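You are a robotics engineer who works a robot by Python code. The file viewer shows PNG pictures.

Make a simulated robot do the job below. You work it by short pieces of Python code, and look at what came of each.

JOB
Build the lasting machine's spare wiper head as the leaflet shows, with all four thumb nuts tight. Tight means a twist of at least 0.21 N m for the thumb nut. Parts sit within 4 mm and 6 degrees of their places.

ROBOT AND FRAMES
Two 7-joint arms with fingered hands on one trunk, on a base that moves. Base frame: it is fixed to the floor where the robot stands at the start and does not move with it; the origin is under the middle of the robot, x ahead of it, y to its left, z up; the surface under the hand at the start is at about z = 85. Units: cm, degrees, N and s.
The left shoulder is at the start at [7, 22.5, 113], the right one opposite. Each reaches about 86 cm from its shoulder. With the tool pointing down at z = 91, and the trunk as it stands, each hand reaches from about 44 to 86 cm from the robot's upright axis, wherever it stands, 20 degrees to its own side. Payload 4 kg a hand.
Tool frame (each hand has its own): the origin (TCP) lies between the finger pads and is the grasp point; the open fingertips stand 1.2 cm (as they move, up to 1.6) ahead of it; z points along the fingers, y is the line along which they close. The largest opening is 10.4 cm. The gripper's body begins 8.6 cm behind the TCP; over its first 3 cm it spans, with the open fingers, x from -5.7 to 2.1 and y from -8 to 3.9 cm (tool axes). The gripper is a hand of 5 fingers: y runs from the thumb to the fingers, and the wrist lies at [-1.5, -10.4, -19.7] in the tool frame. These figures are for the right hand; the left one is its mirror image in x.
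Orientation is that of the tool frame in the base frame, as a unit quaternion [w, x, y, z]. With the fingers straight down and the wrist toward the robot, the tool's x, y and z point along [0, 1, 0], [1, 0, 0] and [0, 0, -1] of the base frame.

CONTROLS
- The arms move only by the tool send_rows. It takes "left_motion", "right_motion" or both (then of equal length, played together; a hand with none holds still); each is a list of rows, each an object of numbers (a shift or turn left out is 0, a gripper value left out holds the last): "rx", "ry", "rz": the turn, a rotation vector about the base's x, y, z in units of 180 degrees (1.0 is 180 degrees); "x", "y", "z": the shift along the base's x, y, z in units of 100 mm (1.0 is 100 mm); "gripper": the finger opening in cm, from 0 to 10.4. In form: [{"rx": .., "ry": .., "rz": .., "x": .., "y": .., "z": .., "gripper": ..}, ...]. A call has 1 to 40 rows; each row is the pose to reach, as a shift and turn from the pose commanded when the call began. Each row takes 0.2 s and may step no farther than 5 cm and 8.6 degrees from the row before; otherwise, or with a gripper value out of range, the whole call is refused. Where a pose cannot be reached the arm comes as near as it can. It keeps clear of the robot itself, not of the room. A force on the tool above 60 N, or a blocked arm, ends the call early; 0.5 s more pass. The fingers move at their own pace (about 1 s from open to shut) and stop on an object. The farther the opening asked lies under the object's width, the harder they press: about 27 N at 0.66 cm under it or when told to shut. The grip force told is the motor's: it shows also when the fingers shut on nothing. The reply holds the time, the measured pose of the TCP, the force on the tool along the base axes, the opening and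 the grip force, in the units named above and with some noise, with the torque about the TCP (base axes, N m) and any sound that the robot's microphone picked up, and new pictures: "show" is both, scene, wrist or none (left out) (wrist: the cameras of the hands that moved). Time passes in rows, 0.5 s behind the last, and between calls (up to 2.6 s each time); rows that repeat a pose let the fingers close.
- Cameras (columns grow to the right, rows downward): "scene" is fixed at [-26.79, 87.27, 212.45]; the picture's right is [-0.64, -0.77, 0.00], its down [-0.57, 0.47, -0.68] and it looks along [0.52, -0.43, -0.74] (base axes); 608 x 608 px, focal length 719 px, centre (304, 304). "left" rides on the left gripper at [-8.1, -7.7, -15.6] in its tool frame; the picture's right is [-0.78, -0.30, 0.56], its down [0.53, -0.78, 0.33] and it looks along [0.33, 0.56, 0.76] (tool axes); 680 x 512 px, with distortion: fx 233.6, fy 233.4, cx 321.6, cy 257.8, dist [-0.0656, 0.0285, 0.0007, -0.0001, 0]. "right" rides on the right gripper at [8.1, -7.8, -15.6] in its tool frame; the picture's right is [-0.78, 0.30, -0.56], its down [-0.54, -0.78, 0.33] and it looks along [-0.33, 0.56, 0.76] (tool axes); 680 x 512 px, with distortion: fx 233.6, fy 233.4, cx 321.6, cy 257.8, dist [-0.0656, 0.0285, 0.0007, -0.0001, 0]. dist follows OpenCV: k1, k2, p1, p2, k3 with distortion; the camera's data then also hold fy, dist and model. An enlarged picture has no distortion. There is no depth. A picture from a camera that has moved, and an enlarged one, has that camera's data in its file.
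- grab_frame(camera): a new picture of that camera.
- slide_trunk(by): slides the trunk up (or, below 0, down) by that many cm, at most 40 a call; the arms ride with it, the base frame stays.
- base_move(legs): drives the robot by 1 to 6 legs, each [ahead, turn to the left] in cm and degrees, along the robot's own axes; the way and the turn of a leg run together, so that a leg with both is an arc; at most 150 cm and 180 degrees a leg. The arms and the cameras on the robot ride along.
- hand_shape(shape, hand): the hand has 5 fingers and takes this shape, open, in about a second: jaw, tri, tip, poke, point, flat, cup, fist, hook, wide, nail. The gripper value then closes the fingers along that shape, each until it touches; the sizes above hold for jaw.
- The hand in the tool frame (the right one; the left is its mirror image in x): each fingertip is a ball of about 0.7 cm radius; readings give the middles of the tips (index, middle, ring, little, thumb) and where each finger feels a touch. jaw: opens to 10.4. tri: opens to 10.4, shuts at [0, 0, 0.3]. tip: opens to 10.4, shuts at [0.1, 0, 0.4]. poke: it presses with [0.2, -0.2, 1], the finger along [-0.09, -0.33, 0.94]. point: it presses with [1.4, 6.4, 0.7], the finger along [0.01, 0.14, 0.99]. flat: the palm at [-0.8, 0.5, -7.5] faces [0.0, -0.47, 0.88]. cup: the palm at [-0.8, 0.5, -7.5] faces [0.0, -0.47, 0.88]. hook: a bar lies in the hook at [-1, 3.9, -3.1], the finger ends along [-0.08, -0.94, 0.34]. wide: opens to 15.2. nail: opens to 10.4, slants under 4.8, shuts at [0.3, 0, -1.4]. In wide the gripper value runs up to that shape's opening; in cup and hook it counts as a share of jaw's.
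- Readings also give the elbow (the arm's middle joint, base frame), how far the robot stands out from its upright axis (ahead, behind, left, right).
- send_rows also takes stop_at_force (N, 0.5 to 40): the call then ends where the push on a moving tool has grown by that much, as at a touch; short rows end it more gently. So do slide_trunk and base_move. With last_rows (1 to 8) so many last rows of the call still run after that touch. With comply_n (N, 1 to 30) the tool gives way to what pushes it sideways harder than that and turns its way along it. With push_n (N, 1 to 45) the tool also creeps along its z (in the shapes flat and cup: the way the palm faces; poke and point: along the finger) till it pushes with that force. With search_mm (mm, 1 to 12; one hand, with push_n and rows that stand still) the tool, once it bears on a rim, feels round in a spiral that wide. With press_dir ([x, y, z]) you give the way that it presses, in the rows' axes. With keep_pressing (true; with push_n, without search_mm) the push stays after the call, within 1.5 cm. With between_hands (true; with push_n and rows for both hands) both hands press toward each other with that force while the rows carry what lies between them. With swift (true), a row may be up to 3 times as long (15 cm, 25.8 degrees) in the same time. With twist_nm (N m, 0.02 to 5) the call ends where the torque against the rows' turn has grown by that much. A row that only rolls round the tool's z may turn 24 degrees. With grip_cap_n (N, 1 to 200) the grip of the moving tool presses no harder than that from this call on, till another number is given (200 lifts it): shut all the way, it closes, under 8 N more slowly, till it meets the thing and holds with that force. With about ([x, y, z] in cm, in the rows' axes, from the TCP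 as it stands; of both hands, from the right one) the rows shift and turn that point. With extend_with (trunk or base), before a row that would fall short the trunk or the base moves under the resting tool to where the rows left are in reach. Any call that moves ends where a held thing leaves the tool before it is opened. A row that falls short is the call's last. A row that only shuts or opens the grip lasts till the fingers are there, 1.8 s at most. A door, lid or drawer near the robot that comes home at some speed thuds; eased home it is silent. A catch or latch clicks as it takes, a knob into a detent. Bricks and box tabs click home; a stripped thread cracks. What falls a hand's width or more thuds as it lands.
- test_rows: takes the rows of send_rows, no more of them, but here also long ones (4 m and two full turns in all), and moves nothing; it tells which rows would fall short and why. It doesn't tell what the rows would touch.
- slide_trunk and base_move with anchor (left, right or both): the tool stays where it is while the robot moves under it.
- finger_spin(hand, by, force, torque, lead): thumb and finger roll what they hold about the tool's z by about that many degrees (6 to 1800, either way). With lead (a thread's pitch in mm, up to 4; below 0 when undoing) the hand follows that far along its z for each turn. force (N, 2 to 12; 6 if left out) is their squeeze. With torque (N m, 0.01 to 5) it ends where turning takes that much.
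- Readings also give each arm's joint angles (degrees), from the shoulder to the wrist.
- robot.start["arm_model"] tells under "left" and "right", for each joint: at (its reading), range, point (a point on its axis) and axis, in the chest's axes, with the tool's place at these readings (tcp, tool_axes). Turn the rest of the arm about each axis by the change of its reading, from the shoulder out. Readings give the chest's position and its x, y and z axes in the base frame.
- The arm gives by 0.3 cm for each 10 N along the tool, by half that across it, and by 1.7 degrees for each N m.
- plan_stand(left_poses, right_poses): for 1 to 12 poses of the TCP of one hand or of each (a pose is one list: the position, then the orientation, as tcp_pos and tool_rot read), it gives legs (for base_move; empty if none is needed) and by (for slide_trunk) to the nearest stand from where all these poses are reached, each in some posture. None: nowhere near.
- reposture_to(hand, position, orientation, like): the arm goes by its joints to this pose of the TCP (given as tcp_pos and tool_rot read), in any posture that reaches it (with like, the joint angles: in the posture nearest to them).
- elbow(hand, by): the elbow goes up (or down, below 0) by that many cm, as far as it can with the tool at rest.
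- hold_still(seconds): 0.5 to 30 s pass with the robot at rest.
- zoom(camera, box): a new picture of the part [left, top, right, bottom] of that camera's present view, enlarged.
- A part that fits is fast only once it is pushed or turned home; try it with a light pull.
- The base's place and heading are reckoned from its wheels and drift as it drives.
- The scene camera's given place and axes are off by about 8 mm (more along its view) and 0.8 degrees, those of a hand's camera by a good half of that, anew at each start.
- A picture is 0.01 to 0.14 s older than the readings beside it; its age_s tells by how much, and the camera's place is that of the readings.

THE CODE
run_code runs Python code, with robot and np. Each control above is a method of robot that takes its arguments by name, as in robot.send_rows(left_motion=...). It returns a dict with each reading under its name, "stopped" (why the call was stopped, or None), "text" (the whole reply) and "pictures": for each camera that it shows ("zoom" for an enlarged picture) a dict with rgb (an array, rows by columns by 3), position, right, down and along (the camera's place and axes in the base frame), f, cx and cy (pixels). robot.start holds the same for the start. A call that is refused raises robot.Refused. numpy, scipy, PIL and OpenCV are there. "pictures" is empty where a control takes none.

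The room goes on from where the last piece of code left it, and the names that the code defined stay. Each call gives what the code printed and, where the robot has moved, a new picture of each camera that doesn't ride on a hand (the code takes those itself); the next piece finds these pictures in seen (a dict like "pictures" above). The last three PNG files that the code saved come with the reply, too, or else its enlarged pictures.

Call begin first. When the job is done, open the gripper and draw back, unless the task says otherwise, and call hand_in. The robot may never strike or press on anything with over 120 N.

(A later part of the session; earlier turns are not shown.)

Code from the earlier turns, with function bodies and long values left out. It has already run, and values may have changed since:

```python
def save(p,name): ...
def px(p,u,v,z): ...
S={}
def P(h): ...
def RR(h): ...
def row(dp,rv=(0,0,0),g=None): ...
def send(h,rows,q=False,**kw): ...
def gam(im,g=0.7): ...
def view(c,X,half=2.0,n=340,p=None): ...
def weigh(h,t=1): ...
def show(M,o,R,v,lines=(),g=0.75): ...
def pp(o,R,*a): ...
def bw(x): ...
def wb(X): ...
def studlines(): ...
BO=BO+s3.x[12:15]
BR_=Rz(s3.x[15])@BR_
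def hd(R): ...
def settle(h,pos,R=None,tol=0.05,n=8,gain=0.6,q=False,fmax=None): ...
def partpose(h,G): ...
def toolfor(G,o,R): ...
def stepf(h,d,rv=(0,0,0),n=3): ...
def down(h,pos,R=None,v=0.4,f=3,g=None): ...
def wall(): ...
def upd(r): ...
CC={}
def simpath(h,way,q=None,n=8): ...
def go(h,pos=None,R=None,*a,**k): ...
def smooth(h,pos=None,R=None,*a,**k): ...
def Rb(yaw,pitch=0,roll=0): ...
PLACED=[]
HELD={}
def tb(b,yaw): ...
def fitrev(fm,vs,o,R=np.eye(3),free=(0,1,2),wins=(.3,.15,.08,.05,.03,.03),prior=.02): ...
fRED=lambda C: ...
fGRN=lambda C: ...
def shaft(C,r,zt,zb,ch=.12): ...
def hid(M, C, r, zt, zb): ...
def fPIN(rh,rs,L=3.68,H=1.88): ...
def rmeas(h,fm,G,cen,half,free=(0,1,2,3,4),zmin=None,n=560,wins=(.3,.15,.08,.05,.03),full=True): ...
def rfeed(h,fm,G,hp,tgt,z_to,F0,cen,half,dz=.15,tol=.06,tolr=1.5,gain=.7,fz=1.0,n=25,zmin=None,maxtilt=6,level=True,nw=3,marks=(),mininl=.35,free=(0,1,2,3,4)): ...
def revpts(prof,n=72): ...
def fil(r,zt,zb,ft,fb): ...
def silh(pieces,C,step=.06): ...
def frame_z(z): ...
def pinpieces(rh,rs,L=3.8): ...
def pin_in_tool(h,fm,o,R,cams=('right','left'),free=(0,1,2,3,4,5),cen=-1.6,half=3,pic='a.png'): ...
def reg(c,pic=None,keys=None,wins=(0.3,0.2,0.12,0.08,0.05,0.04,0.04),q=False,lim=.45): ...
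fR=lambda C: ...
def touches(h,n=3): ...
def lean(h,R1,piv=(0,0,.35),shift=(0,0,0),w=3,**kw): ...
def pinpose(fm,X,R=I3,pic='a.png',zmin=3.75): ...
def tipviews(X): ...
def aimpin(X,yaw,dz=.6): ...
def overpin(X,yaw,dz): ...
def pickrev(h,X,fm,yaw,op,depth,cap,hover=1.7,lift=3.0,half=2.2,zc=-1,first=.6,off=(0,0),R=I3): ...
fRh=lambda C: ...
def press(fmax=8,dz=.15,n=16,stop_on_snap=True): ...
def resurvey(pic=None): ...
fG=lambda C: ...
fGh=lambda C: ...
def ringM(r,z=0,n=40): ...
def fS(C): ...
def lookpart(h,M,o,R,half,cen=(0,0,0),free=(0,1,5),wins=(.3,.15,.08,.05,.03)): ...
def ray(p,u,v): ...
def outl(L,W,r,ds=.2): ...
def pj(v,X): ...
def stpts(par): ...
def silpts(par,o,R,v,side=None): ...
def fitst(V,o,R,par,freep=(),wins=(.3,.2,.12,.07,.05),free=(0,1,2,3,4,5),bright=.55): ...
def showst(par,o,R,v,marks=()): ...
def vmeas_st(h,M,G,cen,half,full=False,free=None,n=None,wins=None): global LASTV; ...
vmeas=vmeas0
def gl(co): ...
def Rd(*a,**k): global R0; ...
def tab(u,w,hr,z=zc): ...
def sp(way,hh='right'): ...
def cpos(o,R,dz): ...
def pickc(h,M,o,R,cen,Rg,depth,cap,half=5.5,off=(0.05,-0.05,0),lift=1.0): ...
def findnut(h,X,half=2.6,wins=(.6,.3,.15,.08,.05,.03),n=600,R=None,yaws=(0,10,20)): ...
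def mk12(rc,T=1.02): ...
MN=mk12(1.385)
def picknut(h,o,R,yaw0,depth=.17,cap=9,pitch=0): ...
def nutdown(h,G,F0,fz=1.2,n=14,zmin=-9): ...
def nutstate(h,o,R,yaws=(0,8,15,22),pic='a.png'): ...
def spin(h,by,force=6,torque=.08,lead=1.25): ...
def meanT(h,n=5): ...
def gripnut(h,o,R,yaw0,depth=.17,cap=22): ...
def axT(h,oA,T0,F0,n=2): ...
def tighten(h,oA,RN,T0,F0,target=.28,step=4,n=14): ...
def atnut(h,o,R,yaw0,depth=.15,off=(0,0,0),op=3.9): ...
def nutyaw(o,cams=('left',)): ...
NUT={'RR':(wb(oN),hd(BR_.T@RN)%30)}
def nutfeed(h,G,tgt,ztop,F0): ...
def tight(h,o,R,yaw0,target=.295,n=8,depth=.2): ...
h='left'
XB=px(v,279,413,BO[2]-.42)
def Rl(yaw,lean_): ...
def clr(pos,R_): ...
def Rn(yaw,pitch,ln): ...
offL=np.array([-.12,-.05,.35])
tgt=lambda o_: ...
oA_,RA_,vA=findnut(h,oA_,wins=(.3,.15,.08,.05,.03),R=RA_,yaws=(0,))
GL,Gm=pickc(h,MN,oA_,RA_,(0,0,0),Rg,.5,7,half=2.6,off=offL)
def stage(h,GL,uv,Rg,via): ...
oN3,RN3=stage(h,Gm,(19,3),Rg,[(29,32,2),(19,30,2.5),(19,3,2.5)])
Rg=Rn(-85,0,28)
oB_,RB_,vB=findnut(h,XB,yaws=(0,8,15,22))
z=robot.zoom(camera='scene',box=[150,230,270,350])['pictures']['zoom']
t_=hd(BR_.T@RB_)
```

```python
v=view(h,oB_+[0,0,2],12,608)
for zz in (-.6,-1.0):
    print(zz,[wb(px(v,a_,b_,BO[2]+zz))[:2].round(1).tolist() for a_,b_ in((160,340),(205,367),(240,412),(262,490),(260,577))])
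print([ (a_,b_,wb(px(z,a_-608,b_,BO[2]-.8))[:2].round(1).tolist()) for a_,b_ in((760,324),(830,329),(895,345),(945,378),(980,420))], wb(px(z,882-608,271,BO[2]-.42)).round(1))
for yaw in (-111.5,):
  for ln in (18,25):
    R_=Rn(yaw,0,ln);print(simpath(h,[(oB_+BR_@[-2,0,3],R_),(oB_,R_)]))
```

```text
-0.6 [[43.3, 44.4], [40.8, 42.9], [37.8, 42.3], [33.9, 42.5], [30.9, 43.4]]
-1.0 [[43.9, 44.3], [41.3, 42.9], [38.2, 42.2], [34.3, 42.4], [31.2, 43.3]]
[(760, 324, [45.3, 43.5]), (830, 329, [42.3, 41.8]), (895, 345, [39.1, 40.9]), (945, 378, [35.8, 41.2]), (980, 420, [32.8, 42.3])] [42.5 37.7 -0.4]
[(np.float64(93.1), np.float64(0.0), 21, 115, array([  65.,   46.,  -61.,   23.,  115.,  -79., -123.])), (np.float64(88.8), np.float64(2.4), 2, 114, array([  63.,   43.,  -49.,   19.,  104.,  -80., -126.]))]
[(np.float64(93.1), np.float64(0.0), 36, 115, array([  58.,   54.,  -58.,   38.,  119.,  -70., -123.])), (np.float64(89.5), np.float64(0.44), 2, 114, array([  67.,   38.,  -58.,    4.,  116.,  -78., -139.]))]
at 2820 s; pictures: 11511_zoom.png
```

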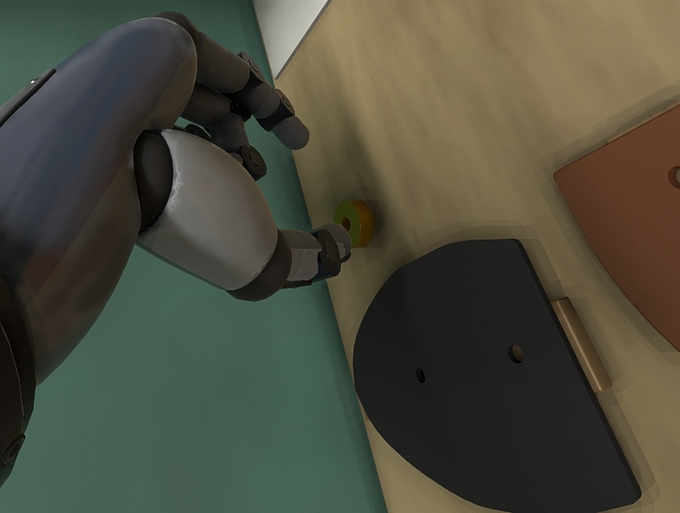

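```python
Rg=Rn(hd(BR_.T@RB_)-90,0,28);offL=np.array([-.12,-.12,.35])
go(h,tgt(oB_)+BR_@[-2.5,0,3.2],Rg,g=3.7,fine=False)
robot.hold_still(seconds=.5)
oB_,RB_,vB=findnut(h,oB_,wins=(.4,.2,.1,.05,.03),R=RB_,yaws=(0,))
down(h,tgt(oB_)+BR_@[-.3,0,1.9],Rg,v=.4,f=2.5)
robot.hold_still(seconds=.5)
oB_,RB_,vB=findnut(h,oB_,wins=(.3,.15,.08,.05,.03),R=RB_,yaws=(0,));print(clr(P(h),RR(h)),S['left_fingertips'])
settle(h,tgt(oB_)+[0,0,1.6],Rg,tol=.08,n=4,gain=.8,q=True)
GL,Gm=pickc(h,MN,oB_,RB_,(0,0,0),Rg,.47,7,half=2.6,off=offL);print(GL[0],Gm[0])
```

```text
L t2821 p [78.8  27.72 89.82] yaw -65.8 z [ 0.426  0.191 -0.885] F [0.4, 0.2, 0.3] T [-0.01, 0.04, 0.02] gap 3.86 gf 0.1 stop: None
nut [40.58 38.93 -0.42] 7.7 0.83 in tool [0.85 0.09 3.93]
L t2823 p [81.04 28.53 88.46] yaw -65.9 z [ 0.43   0.195 -0.881] F [-0.9, -0.6, -0.9] T [0.02, 0.01, 0.03] gap 3.86 gf 0.0 stop: None
nut [40.56 38.74 -0.42] 8.3 0.96 in tool [-0.67  0.1   1.59]
wall 2.4 leaflet 9.4 low 6.6 [[-0.02, 2.51, 0.5], [0.91, -0.45, -4.66], [2.55, -0.76, -5.5], [3.58, -0.78, -6.27], [-0.02, -2.71, 0.24]]
L t2827 p [81.22 28.44 86.6 ] yaw -65.4 z [ 0.427  0.2   -0.882] F [0.5, -0.4, -0.3] T [-0.03, -0.01, 0.02] gap 3.86 gf 0.1 stop: None
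o [40.42 38.9  -0.42] yaw 8.09 tilt [0. 0.] 0.86 in tool [-0.01 -0.24 -0.16]
o [40.41 38.88 -0.42] yaw 8.00 tilt [0. 0.] 1.0 in tool [ 0.03 -0.07 -0.07]
mean F [-0.24, 0.17, 0.1] T [0.01, -0.01, 0.02] gap 3.86 touch None
gap 2.55 gf 7.0 [0] touch [-0.02  1.42  0.44] normal [ 0.01 -1.    0.07] [4] touch [-0.12 -1.17  0.2 ] normal [-0.09  0.99 -0.12]
mean F [0.03, -0.07, -0.35] T [-0.03, 0.02, -0.01] gap 2.55 touch [[-0.02, 1.49, 0.41], None, None, None, [-0.13, -1.19, 0.22]]
weight [ 0.27 -0.24 -0.45]
o [40.98 38.66  0.3 ] yaw 10.51 tilt [2.13 0.09] 0.83 in tool [0.43 0.25 0.3 ]
[ 0.039438   -0.08113422 -0.08222277] [0.42855018 0.24847536 0.29825748]
at 2834 s; pictures: scene, a.png
```

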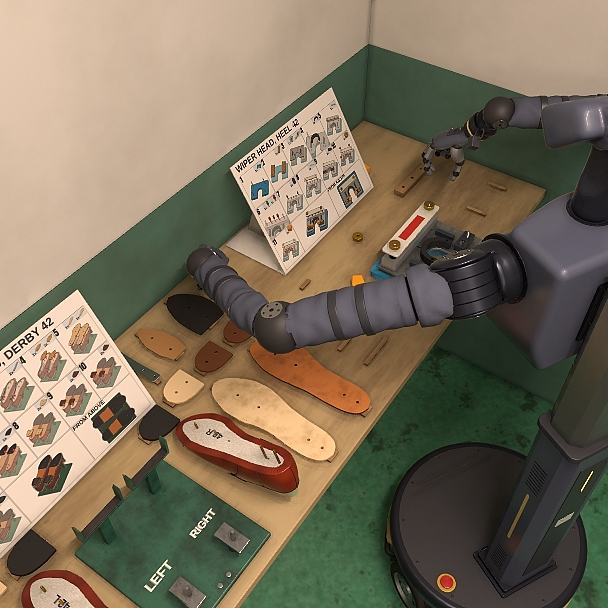

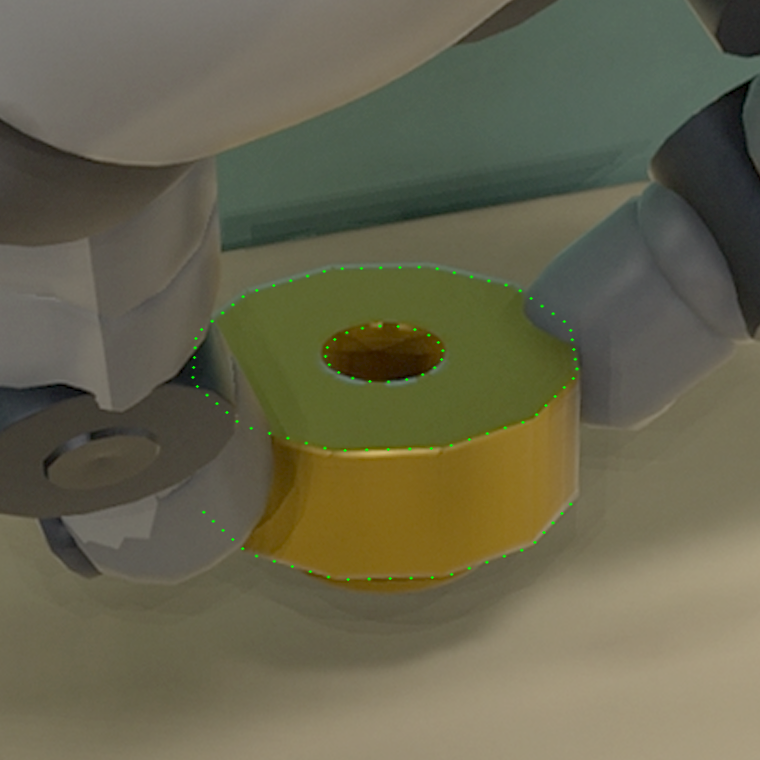

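```python
smooth(h,P(h)+BR_@[-1.5,-1,1.5],RR(h),v=.8)
oN4,RN4=stage(h,GL,(19,14),Rg,[(34,35,2.5),(22,31.5,2.5),(19,14,2.5)])
```

```text
L t2835 p [79.91 27.11 89.04] yaw -65.3 z [ 0.429  0.201 -0.881] F [0.6, -0.6, 0.0] T [0.0, -0.02, -0.02] gap 2.55 gf 7.6 stop: None
L t2837 p [75.92 23.3  89.76] yaw -65.8 z [ 0.425  0.192 -0.884] F [0.6, -0.7, -0.6] T [-0.01, -0.04, 0.0] gap 2.55 gf 7.0 stop: None
L t2840 p [65.42 16.42 89.51] yaw -66.0 z [ 0.432  0.186 -0.882] F [-0.3, 0.3, -0.9] T [0.02, 0.02, -0.01] gap 2.54 gf 6.7 stop: None
L t2844 p [67.1  -1.25 89.83] yaw -66.1 z [ 0.431  0.192 -0.882] F [-0.1, -0.2, -0.7] T [0.02, -0.01, 0.02] gap 2.54 gf 6.8 stop: None
L t2845 p [67.19 -1.16 87.61] yaw -65.4 z [ 0.428  0.197 -0.882] F [0.7, 0.5, -0.4] T [0.02, -0.02, -0.03] gap 2.54 gf 7.0 stop: None
mean F [0.28, 0.22, -0.34] T [-0.03, -0.01, 0.01] gap 2.54 touch [[0.01, 1.49, 0.38], None, None, None, [-0.08, -1.23, 0.2]]
[18.98 14.02 -0.69] [ 0.1 -0.4  1.8]
nut [19.28 14.16 -0.42] 10.0 0.98 in tool [-1.75 -0.18  3.75]
at 2856 s; pictures: scene, a.png
```

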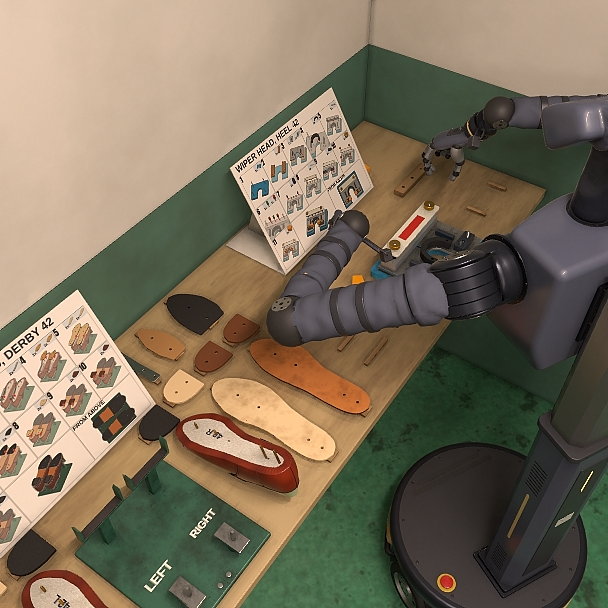

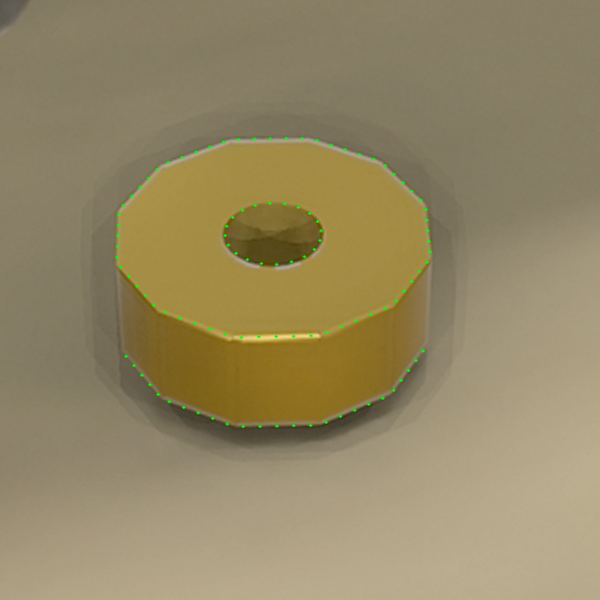

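```python
go('left',bw([17,22,8]),Rn(-85,0,12),fine=False)
go('left',bw([15,28,10]),Rb(-90),fine=False)
upd(robot.hand_shape(shape='poke',hand='left'));send('left',[row([0,0,0],g=0)]*2,q=True)
h='right'
upd(robot.hand_shape(shape='tip',hand=h))
go(h,bw([18.9,2,13]),Rb(15),g=3.8,fine=False)
down(h,oN3+[0,0,5],Rb(15),v=1.2)
robot.hold_still(seconds=.5)
oN,RN,v=findnut(h,oN3,yaws=(0,8,15,22))
G,Gm=picknut(h,oN,RN,15);print(G[0],Gm[0])
```

```text
L t2857 p [63.    6.01 95.14] yaw -69.5 z [ 0.193  0.075 -0.978] F [0.5, -0.2, 0.3] T [-0.01, 0.01, -0.01] gap 4.06 gf 0.1 stop: None
L t2858 p [59.53 11.22 97.09] yaw -74.1 z [-0.001 -0.006 -1.   ] F [0.6, -0.2, 0.2] T [0.01, 0.01, -0.02] gap 4.06 gf 0.0 stop: None
R t2864 p [ 70.41 -12.61 100.26] yaw 30.5 z [ 0.004 -0.    -1.   ] F [0.1, -0.1, 0.1] T [0.01, -0.01, 0.02] gap 3.69 gf 0.1 stop: None
R t2868 p [ 70.05 -11.67  91.66] yaw 31.0 z [-0.001 -0.002 -1.   ] F [-0.7, 0.2, -0.5] T [-0.01, 0.01, -0.02] gap 3.68 gf 0.1 stop: None
nut [18.94  3.2  -0.42] 15.5 0.86 in tool [0.08 0.08 4.92]
R t2870 p [ 70.2  -11.72  88.7 ] yaw 31.0 z [-0.001 -0.002 -1.   ] F [-0.2, -0.6, 0.0] T [0.01, 0.02, -0.05] gap 3.68 gf 0.1 stop: None
nut [18.98  3.06 -0.42] 15.3 0.87 in tool [ 0.05 -0.02  1.96]
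R t2872 p [ 70.25 -11.88  86.6 ] yaw 31.6 z [ 0.001 -0.003 -1.   ] F [-0.3, -1.1, -0.4] T [0.01, 0.01, -0.04] gap 3.68 gf 0.1 stop: None
o [18.99  3.03 -0.42] yaw 15.64 tilt [0. 0.] 0.83 in tool [ 0.18  0.02 -0.14]
mean F [-0.11, -0.08, -0.08] T [0.06, 0.0, -0.06] gap 3.68 touch None
gap 2.2 gf 8.2 [0] touch [-0.02  1.33  0.39] normal [-0.28 -0.96 -0.05] [4] touch [ 0.11 -1.43  0.32] normal [0.28 0.96 0.07]
mean F [0.14, -0.16, -0.45] T [0.02, 0.01, 0.0] gap 2.13 touch [[0.02, 1.33, 0.41], None, None, None, [0.03, -1.25, 0.4]]
weight [ 0.25 -0.08 -0.37]
o [18.49  3.42  1.1 ] yaw 17.46 tilt [7.01 1.45] 0.69 in tool [ 0.71 -0.3  -0.75]
[ 0.13740791 -0.00911129 -0.16181438] [ 0.70571662 -0.30237872 -0.74564518]
at 2878 s; pictures: scene, a.png
```

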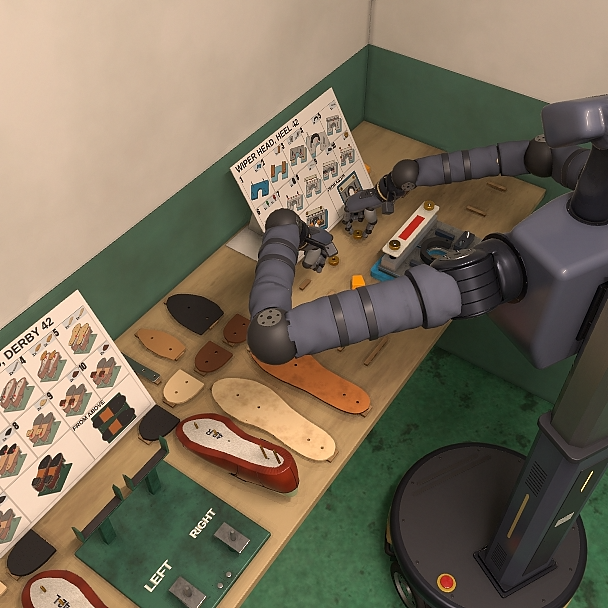

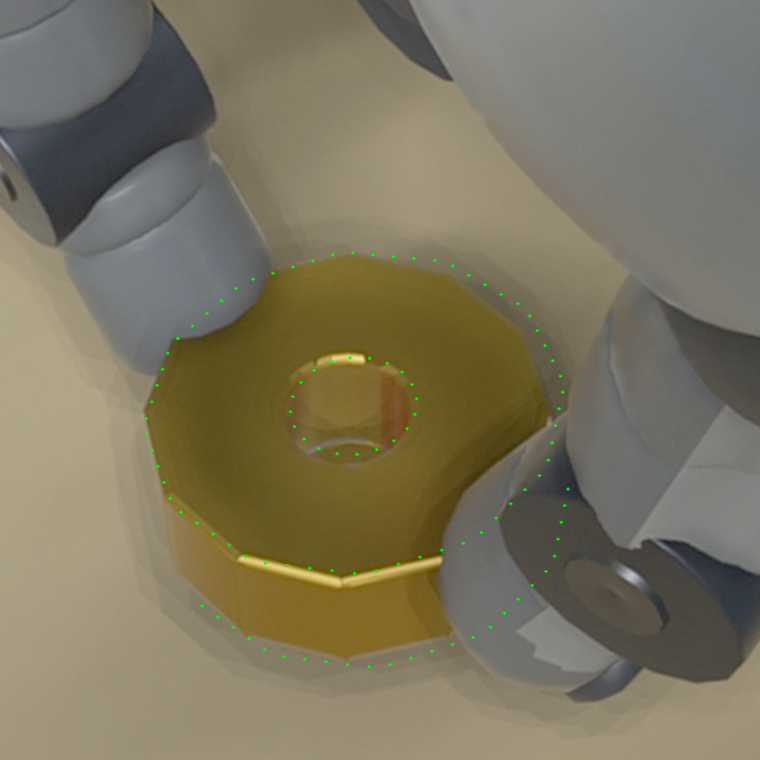

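```python
HELD['right']=(MN,(0,-1.02))
smooth(h,P(h)+[0,0,11.8],RR(h))
smooth(h,bw([-5.75,-8.75,12]),Rb(22));print(wall())
pos,Rt=toolfor(G,bw([-5.75,-8.75,7.6]),Rb(22)@G[1])
smooth(h,pos,Rb(22));touches(h,2);print(wall(),np.round(S['right_joint angles']))
go('left',bw([8,14,13]),Rb(-85),fine=False)
go('left',bw([6,9,11.5]),Rb(-82),fine=False)
robot.hold_still(seconds=.5)
CC.clear()
G2,inl,vs=vmeas(h,MN,G,(0,0,-1.5),3.6,full=True);o,R=partpose(h,G2);pp(wb(o),BR_.T@R,inl);print(G[0],G2[0])
save(np.hstack([show(MN,o,R,v,studlines(),.6) for v in vs]),'a.png')
```

```text
R t2881 p [ 70.27 -11.74  99.43] yaw 31.6 z [ 0.  0. -1.] F [-0.4, -0.4, -1.3] T [0.01, -0.02, 0.0] gap 2.11 gf 8.9 stop: None
R t2887 p [ 49.54 -29.9   99.05] yaw 37.8 z [-0.001  0.003 -1.   ] F [1.2, 0.0, -0.2] T [-0.03, 0.01, 0.0] gap 2.06 gf 9.6 stop: None
(np.float64(12.9), np.float64(30.3))
R t2888 p [ 49.58 -29.65  94.69] yaw 38.0 z [-0.001  0.003 -1.   ] F [0.2, 0.9, -1.3] T [-0.01, -0.02, 0.02] gap 2.06 gf 9.1 stop: None
gap 2.07 gf 9.0 [0] touch [0.01 1.28 0.4 ] normal [ 0.   -1.   -0.04] [4] touch [ 0.09 -1.33  0.29] normal [0.09 0.99 0.05]
(np.float64(13.0), np.float64(30.6)) [ 76.  57. -95. 122.  61. -45.  23.]
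L t2891 p [ 56.63  -4.02 100.12] yaw -69.6 z [-0.001  0.004 -1.   ] F [0.8, -0.1, 1.2] T [0.01, 0.0, 0.0] gap 0.0 gf 0.0 stop: None
L t2892 p [55.95 -9.77 98.74] yaw -65.8 z [ 0.  0. -1.] F [-0.3, 0.3, -0.3] T [0.05, 0.01, -0.01] gap 0.0 gf 0.1 stop: None
o [-5.7  -8.61  7.51] yaw 19.26 tilt [ 0.7 -0.1] 0.719047619047619
[ 0.13740791 -0.00911129 -0.16181438] [ 0.13602196 -0.02318933  0.00781035]
at 2893 s; pictures: scene, a.png
```

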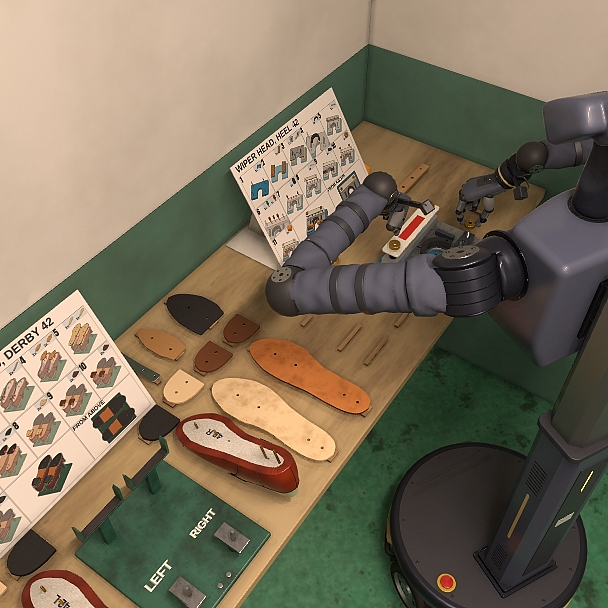

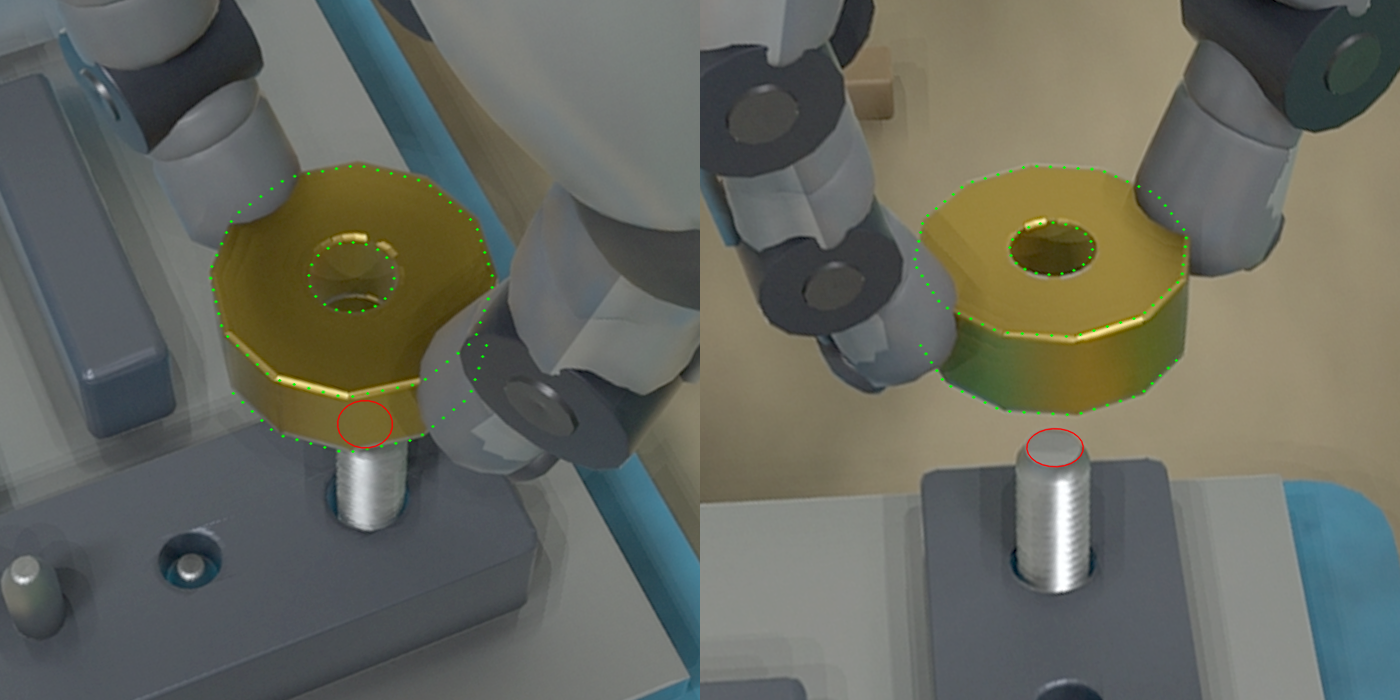

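```python
G=G2;F0=weigh(h,1.2)
res,G=nutfeed(h,G,[-5.75,-8.75],4.68,F0)
if res=='done': G=nutdown(h,G,F0,zmin=3.0,n=18)
```

```text
mean F [0.21, 0.02, -0.61] T [-0.02, 0.02, -0.03] gap 2.1 touch [[-0.1, 1.32, 0.38], None, None, None, [-0.05, -1.33, 0.23]]
(0.04 0.15 z5.96 y19.0 t0.6,-0.0 i0.72|0.0 0.0 0.0) (-0.04 0.09 z5.92 y19.4 t1.0,-0.2 i0.75|-0.1 -0.1 0.2) (-0.01 0.03 z5.46 y19.3 t1.3,-0.2 i0.75|0.3 0.1 -0.2) (0.01 0.04 z5.15 y19.1 t1.1,0.1 i0.69|-0.2 -0.1 0.3) (0.02 0.00 z4.99 y19.2 t1.3,-0.0 i0.72|-0.5 0.4 0.0) 
 done
(-0.00 0.00 z5.00 y18.9 t2.1,-0.2 i0.73|0.0 0.0 0.0) (-0.03 0.05 z4.98 y18.4 t-0.3,0.4 i0.69|-0.1 -0.0 0.2) (0.03 -0.03 z4.81 y18.6 t-1.0,1.0 i0.71|-0.5 0.1 0.2) (0.05 -0.03 z4.67 y19.2 t-1.1,0.6 i0.73|0.1 0.1 -0.2) (0.05 -0.02 z4.53 y17.9 t-1.3,1.4 i0.69|-0.3 -0.3 0.3) (0.08 -0.03 z4.41 y17.7 t-1.8,1.8 i0.69|-0.2 0.3 0.2) (0.00 -0.07 z4.41 y17.9 t0.0,3.6 i0.68|0.8 -0.3 -0.2) (0.07 -0.13 z4.43 y17.9 t-2.3,3.1 i0.72|0.2 0.0 0.3) 
 tilted
at 2902 s; pictures: scene, a.png
```

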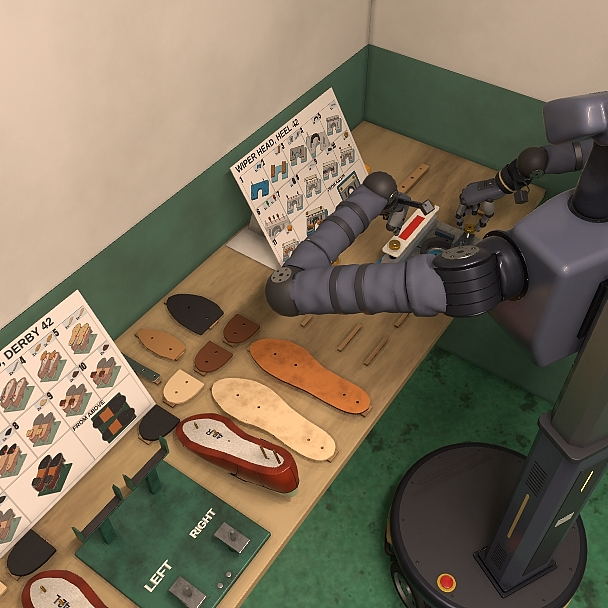

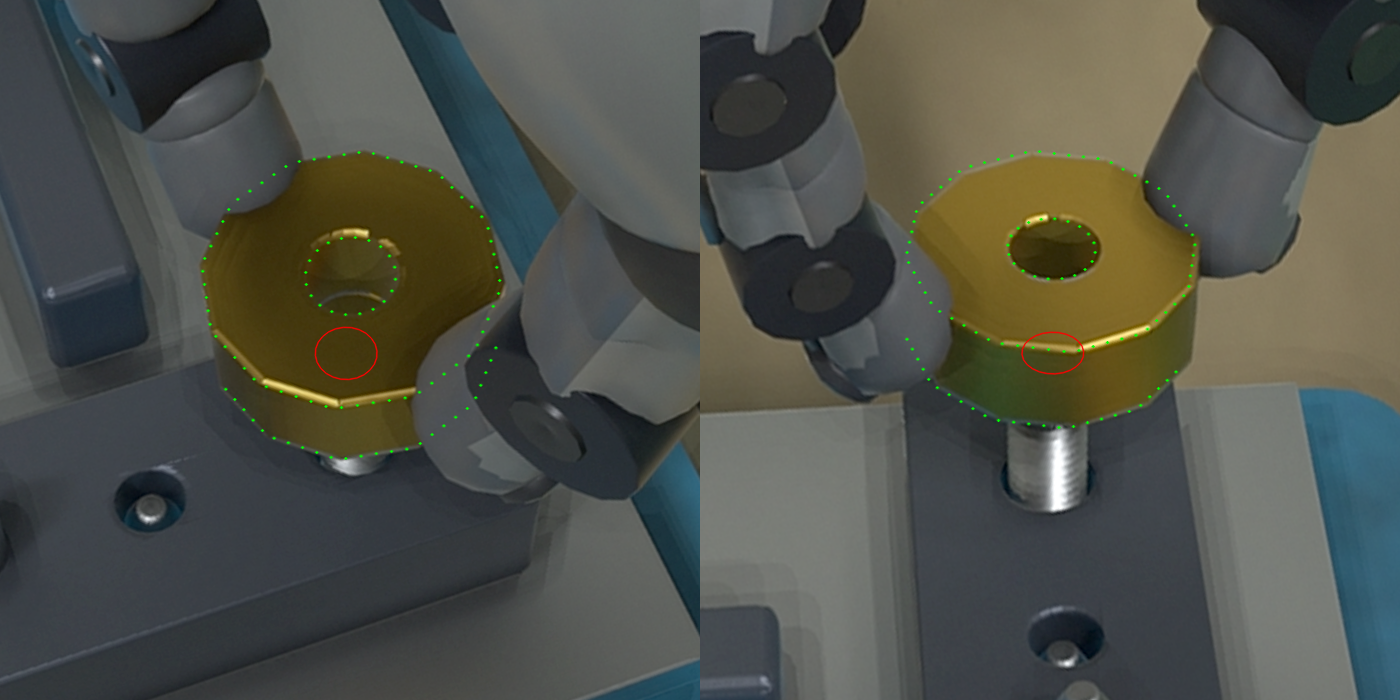

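```python
print(np.degrees((BR_.T@RR(h))[:2,2]),wb(P(h)))
def level(h):
    z_=RR(h)[:,2];return np.degrees(np.cross(z_,[0,0,-1.]))
f_=stepf(h,BR_@[0,-.06,0],level(h),n=4)-F0;print(f_.round(1),np.degrees((BR_.T@RR(h))[:2,2]))
G,inl,vs=vmeas(h,MN,G,(0,0,-1.3),3.4,full=True);o,R=partpose(h,G);pp(wb(o),BR_.T@R,inl)
G=nutdown(h,G,F0,zmin=3.0,n=6)
```

```text
[0.45193798 2.21358639] [-5.7701199  -9.10225432  6.05855318]
[0.6 0.7 0.2] [0.07683368 0.08508863]
o [-5.73 -8.85  5.94] yaw 17.58 tilt [-0.86  3.29] 0.7238095238095238
(-5.74 -8.88 z4.28 t0.8,1.5 i0.68|-0.0 -0.1 0.5) (-5.72 -8.86 z4.24 t-0.4,3.4 i0.73|-0.0 -0.3 0.2) (-5.74 -8.82 z4.12 t1.0,2.1 i0.72|-0.0 -0.1 0.1) (-5.73 -8.82 z4.12 t0.9,1.9 i0.70|-0.1 0.2 -0.2) (-5.71 -8.89 z3.92 t0.2,2.4 i0.70|-0.3 -0.2 0.2) (-5.70 -8.85 z3.84 t-0.1,2.8 i0.74|0.1 0.2 0.4)
at 2908 s; pictures: scene, a.png
```

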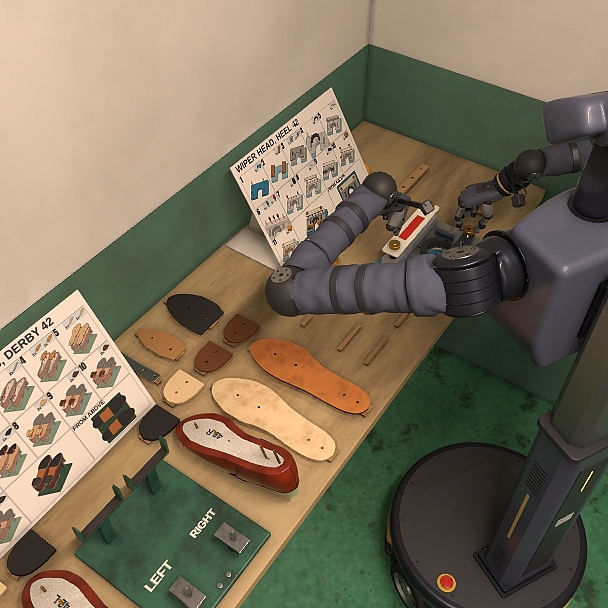

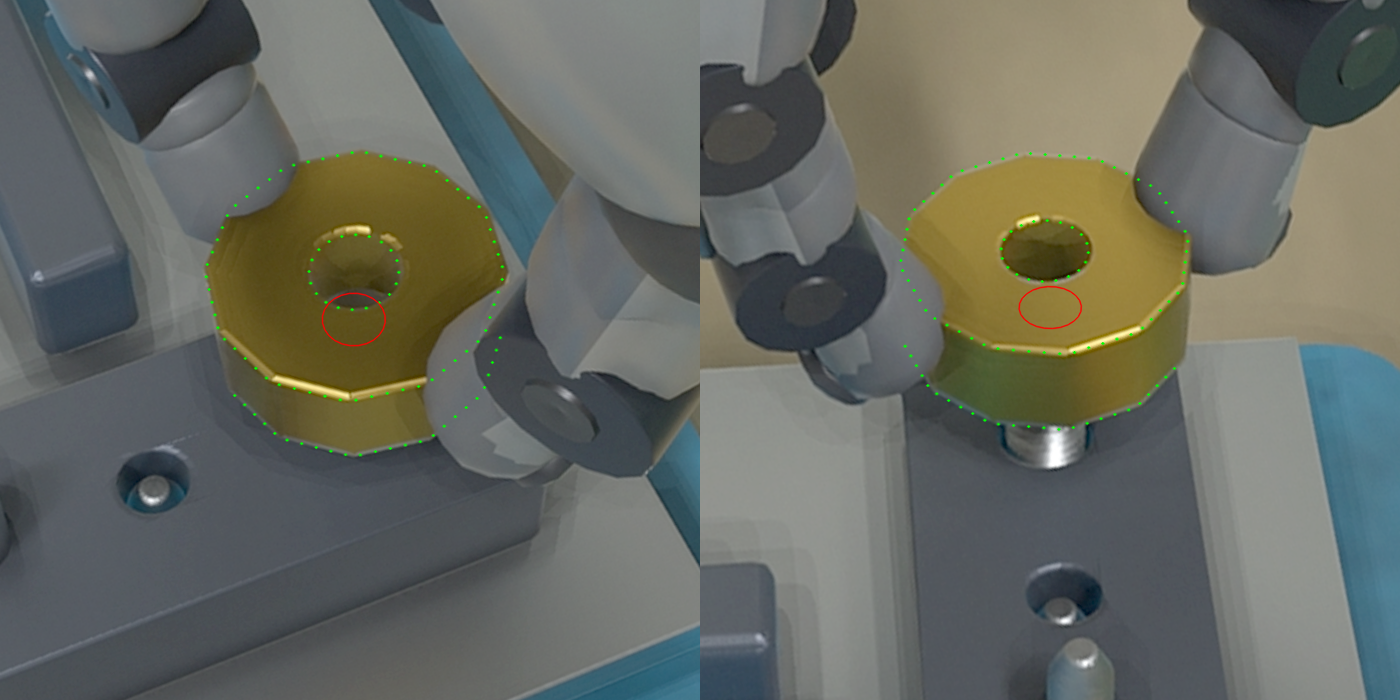

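```python
G=nutdown(h,G,F0,zmin=3.0,n=12)
oN,RN=nutstate(h,*partpose(h,G),pic=None);z0=wb(oN)[2]
assert z0<5.1
def spin(h,by,force=6,torque=None,lead=1.25):
    kw=dict(hand=h,by=by,force=force)
    if lead: kw['lead']=lead
    if torque: kw['torque']=torque
    r=upd(robot.finger_spin(**kw));t=r['text'];print(t[t.find('chest axes'):].split('\n',1)[-1][:500].replace('\n',' | '),'| t',r['time_s'],'TCP',wb(P(h)).round(2),'F',r[h+'_wrist_force']);return r
r=spin(h,360)
oN,RN=nutstate(h,oN,RN)
```

```text
(-5.74 -8.89 z3.68 t-1.0,2.6 i0.70|1.2 0.3 0.3) (-5.73 -8.89 z3.69 t-1.0,2.6 i0.69|0.4 0.2 0.1) (-5.72 -8.85 z3.65 t-1.0,2.0 i0.70|0.4 0.0 0.2) (-5.70 -8.88 z3.52 t-1.9,2.8 i0.76|0.4 -0.1 0.1) (-5.66 -8.85 z3.39 t-1.3,0.9 i0.76|0.4 -0.7 0.1) (-5.66 -8.86 z3.40 t-1.2,1.0 i0.74|-0.0 -0.4 2.5) 
nut top [-5.7  -8.83  4.95] yaw 17.5 tilt [-1.3  1.1] 0.79 in tool [0.11 0.03 0.06]
fingers rolled: 359.0 | strokes: 10 | t 2935.1 TCP [-5.6  -9.02  4.8 ] F [0.0, 0.4, -0.5]
nut top [-5.7  -8.82  4.79] yaw 2.2 tilt [-0.5  1.4] 0.81 in tool [ 0.22 -0.02  0.  ]
at 2935 s; pictures: scene, a.png
```

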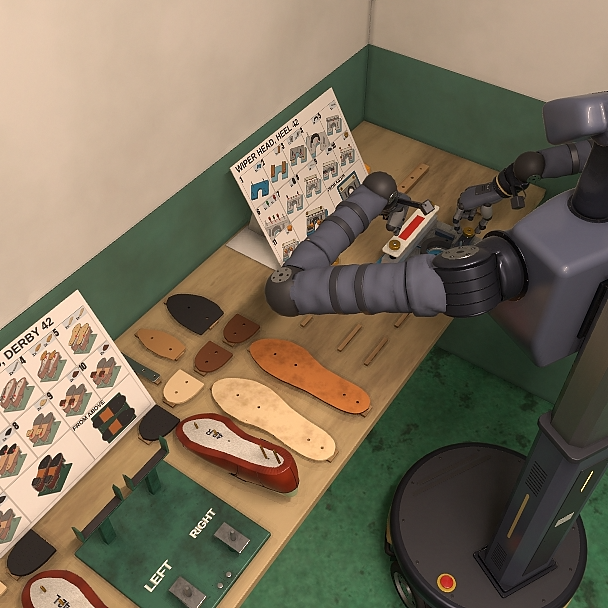

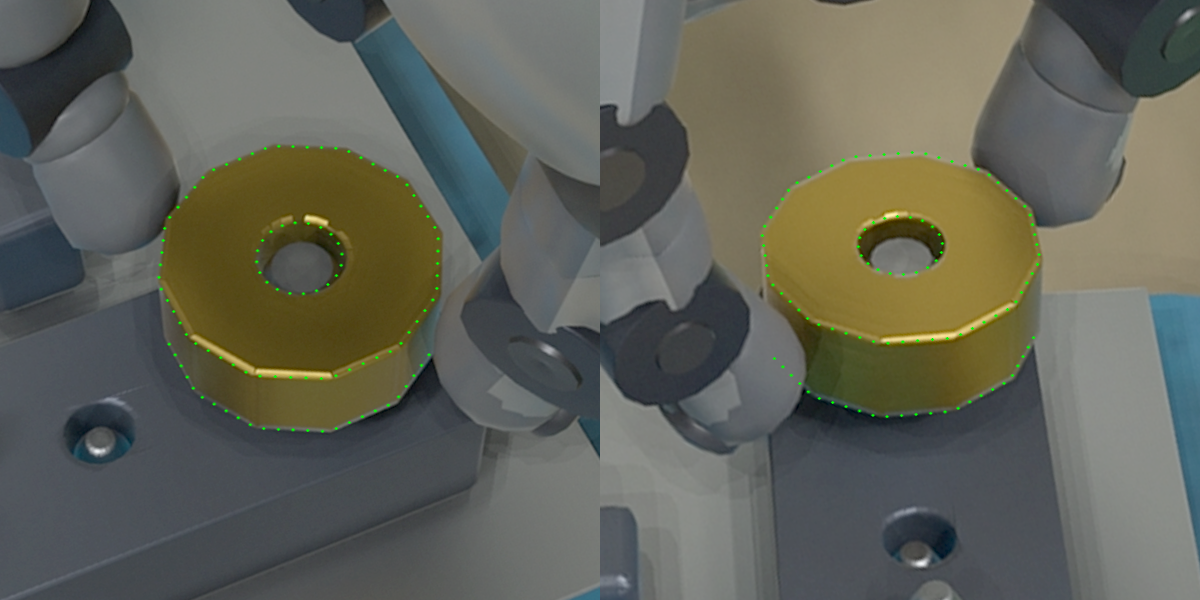

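```python
stepf(h,np.r_[(oN-P(h))[:2]*.6,-.08])
r=spin(h,720)
oN,RN=nutstate(h,oN-[0,0,.22],RN)
r=spin(h,270)
oN,RN=nutstate(h,oN-[0,0,.03],RN)
```

```text
fingers rolled: 722.0 | strokes: 20 | t 2977.8 TCP [-5.74 -8.89  4.54] F [0.7, -0.7, -0.1]
nut top [-5.69 -8.91  4.46] yaw 18.0 tilt [1.5 0.6] 0.81 in tool [-0.04  0.04  0.08]
fingers rolled: 248.0 | strokes: 7 | stopped: it turns too hard, or the strokes slip, at about 0.18 N m | t 2994.5 TCP [-5.73 -8.77  4.45] F [-0.3, 0.2, 0.5]
nut top [-5.68 -8.84  4.42] yaw 19.0 tilt [-1.2  1.2] 0.86 in tool [-0.08  0.02  0.02]
at 2994 s; pictures: scene, a.png
```

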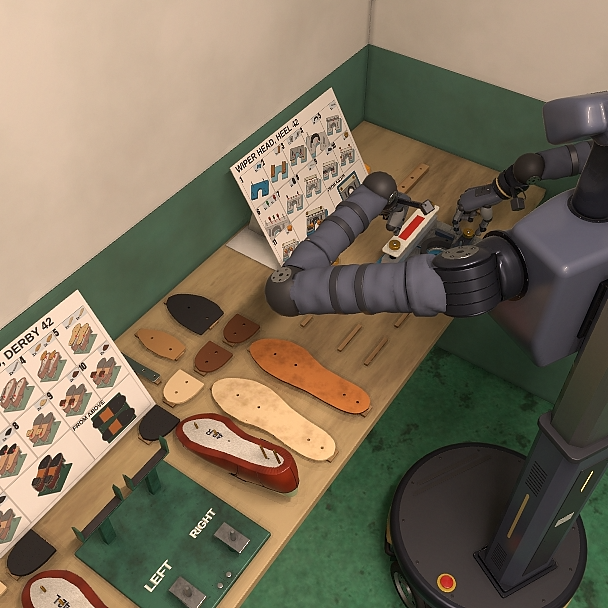

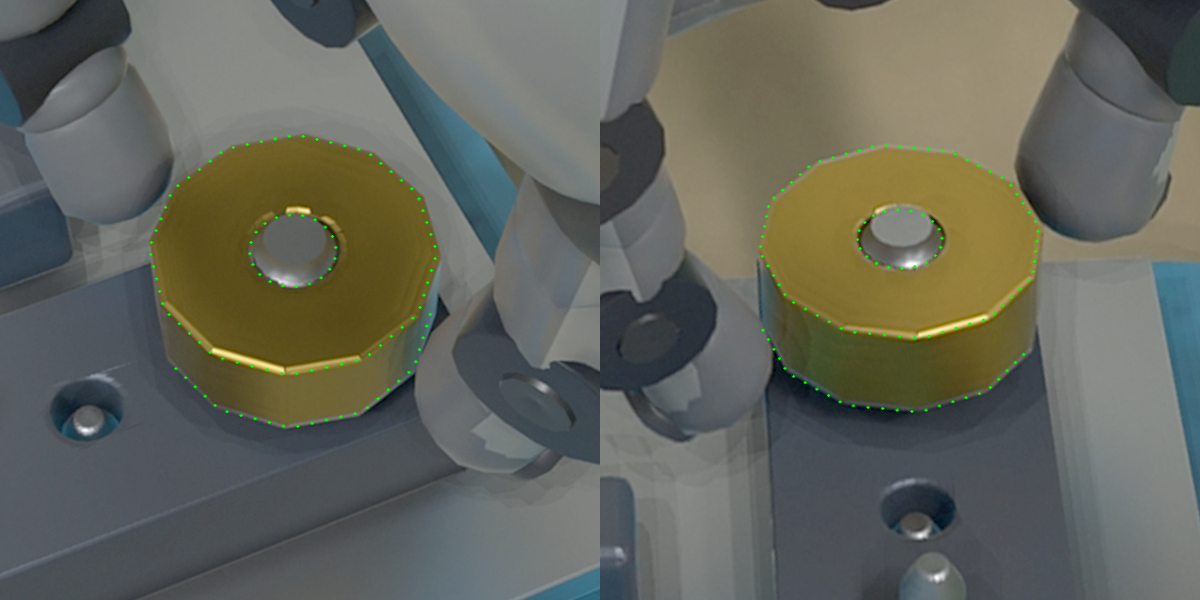

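```python
HELD.clear()
tq=tight(h,oN,RN,20,target=.285,depth=.16);print(wall())
oN,RN=nutstate(h,oN,RN,yaws=(0,6,12,18,24))
```

```text
R t3003 p [ 49.42 -29.86  91.14] yaw 34.8 z [ 0.004 -0.005 -1.   ] F [-0.1, 0.4, -0.4] T [0.02, 0.01, -0.01] gap 3.87 gf 0.0 stop: None
[ 0.18 -0.05  0.29] 0.95 [-0.03 -0.07 -0.09] 0.98 
zero [ 0.    -0.002 -0.005] [ 0.09  0.03 -0.03]
hand -0.0 T 0.082 F [-0.8  0.3  0.1] thumb [-0.09 -1.72  0.2 ] nut in tool [-0.11 -0.01 -0.09] 
hand -8.7 T 0.199 F [-2.8  1.4 -0. ] thumb [-0.23 -1.66  0.22] nut in tool [-0.11  0.07 -0.03] 
hand -14.6 T 0.226 F [-0.9 -0.7  0.1] thumb [ 0.02 -1.72  0.21] nut in tool [-0.12  0.02 -0.01] 
hand -20.8 T 0.263 F [-0.2  0.7 -0. ] thumb [-0.08 -1.7   0.2 ] nut in tool [-0.12  0.02  0.02] 
hand -25.2 T 0.269 F [ 0.6  2.1 -0.2] thumb [-0.08 -1.7   0.2 ] nut in tool [-0.12  0.01  0.02] 
hand -30.0 T 0.194 F [ 2.1 -1.2  0.4] thumb [ 0.01 -1.75  0.23] nut in tool [ 0.12  0.02 -0.09] 
hand -35.7 T 0.237 F [ 0.7 -3.8  0.8] thumb [-0.1  -1.73  0.26] nut in tool [-0.01 -0.13 -0.06] 
hand -41.9 T 0.298 F [ 0.2 -3.8  1. ] thumb [ 0.   -1.67  0.18] nut in tool [ 0.15  0.09 -0.13] 
(np.float64(14.8), np.float64(38.3))
nut top [-5.73 -8.84  4.42] yaw 11.6 tilt [0.  0.3] 0.9 in tool [ 0.07 -0.04  3.11]
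at 3039 s; pictures: scene, a.png
```

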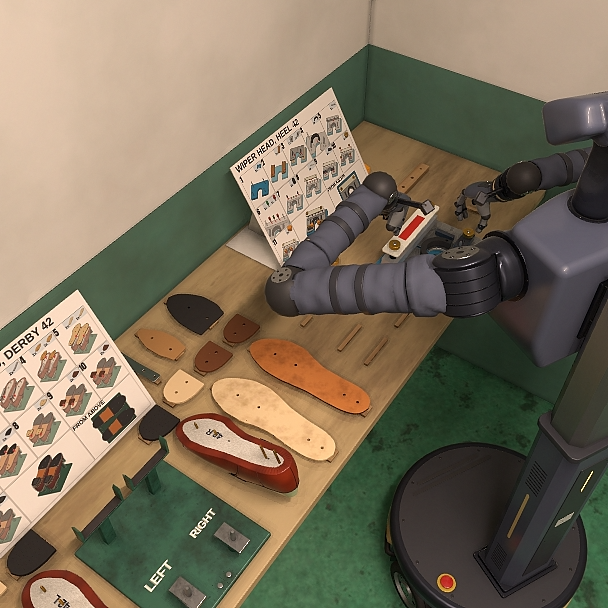

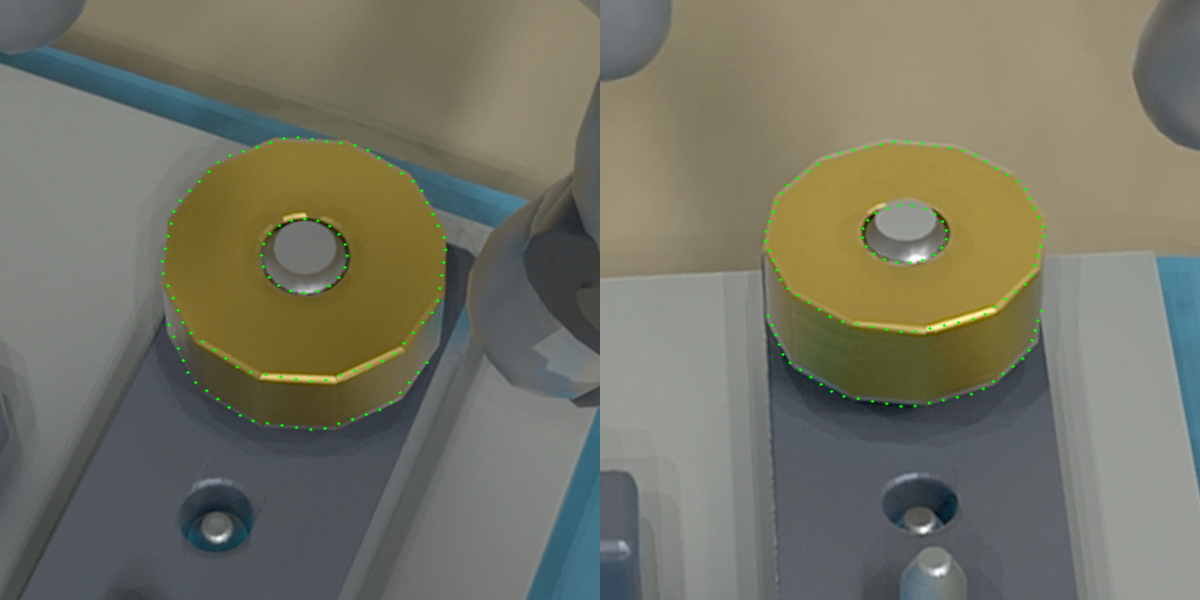

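```python
NUT['FR']=(wb(oN),hd(BR_.T@RN)%30,tq);PLACED.append(['NFR',MN,wb(oN),BR_.T@RN,(0,-1.02),False])
go('left',bw([16,35,12]),Rb(-90),fine=False)
go(h,P(h)+[0,0,6],Rb(0),fine=False)
upd(robot.hand_shape(shape='tip',hand=h))
go(h,bw([19,13,13]),Rb(10),g=3.8,fine=False)
down(h,oN4+[0,0,5],Rb(10),v=1.2)
robot.hold_still(seconds=.5)
oN,RN,v=findnut(h,oN4,yaws=(0,8,15,22))
G,Gm=picknut(h,oN,RN,10);print(G[0],Gm[0])
```

```text
L t3042 p [58.65 18.18 99.39] yaw -74.3 z [ 0.002  0.002 -1.   ] F [-0.3, -1.0, 0.4] T [-0.01, 0.01, 0.0] gap 0.0 gf 0.2 stop: None
R t3043 p [ 49.6  -29.79 100.82] yaw 15.8 z [-0.003 -0.    -1.   ] F [0.4, 0.3, 0.8] T [-0.03, -0.01, 0.01] gap 4.34 gf 0.0 stop: None
R t3047 p [ 67.45  -2.26 100.07] yaw 25.7 z [ 0.004 -0.    -1.   ] F [-0.4, 0.4, -1.0] T [0.02, -0.02, 0.01] gap 3.8 gf 0.1 stop: None
R t3051 p [67.35 -0.71 91.76] yaw 25.8 z [ 0.    -0.007 -1.   ] F [0.8, 1.0, 0.0] T [0.01, 0.04, -0.01] gap 3.8 gf 0.1 stop: None
nut [19.28 14.08 -0.42] 10.4 0.93 in tool [-0.27 -0.03  5.02]
R t3053 p [67.58 -1.2  88.78] yaw 25.8 z [-0.004  0.005 -1.   ] F [-1.1, -0.6, 0.8] T [0.01, -0.01, 0.03] gap 3.8 gf 0.0 stop: None
nut [19.4  13.97 -0.42] 10.5 0.69 in tool [0.1  0.06 2.04]
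R t3058 p [67.72 -1.17 86.56] yaw 26.2 z [ 0.002 -0.004 -1.   ] F [1.1, 0.9, 0.3] T [0.0, 0.0, 0.02] gap 3.8 gf 0.0 stop: None
o [19.35 14.07 -0.42] yaw 9.69 tilt [0. 0.] 0.87 in tool [ 0.25 -0.11 -0.18]
o [19.35 14.07 -0.42] yaw 9.78 tilt [0. 0.] 0.87 in tool [ 0.23 -0.12 -0.15]
o [19.51 14.03 -0.42] yaw 9.82 tilt [0. 0.] 0.88 in tool [ 0.06  0.08 -0.15]
o [19.5  14.04 -0.42] yaw 10.04 tilt [0. 0.] 0.88 in tool [ 0.05  0.08 -0.15]
o [19.34 14.1  -0.42] yaw 9.78 tilt [0. 0.] 0.89 in tool [ 0.11 -0.17 -0.29]
mean F [0.24, 0.42, -0.01] T [0.05, -0.01, 0.01] gap 3.8 touch None
gap 2.07 gf 8.8 [0] touch [0.08 1.19 0.4 ] normal [ 0.19 -0.96 -0.18] [4] touch [ 0.04 -1.44  0.3 ] normal [ 0.15  0.99 -0.04]
mean F [0.23, 0.16, -0.48] T [0.01, -0.02, 0.0] gap 2.08 touch [[0.15, 1.21, 0.32], None, None, None, [0.02, -1.35, 0.28]]
weight [-0.01 -0.26 -0.47]
o [19.48 13.87  0.33] yaw 11.68 tilt [ 1.01 -0.6 ] 0.81 in tool [-0.08 -0.19  0.22]
[ 0.24311431 -0.12897025 -0.09258395] [-0.08429978 -0.18960442  0.21894428]
at 3067 s; pictures: scene, a.png
```

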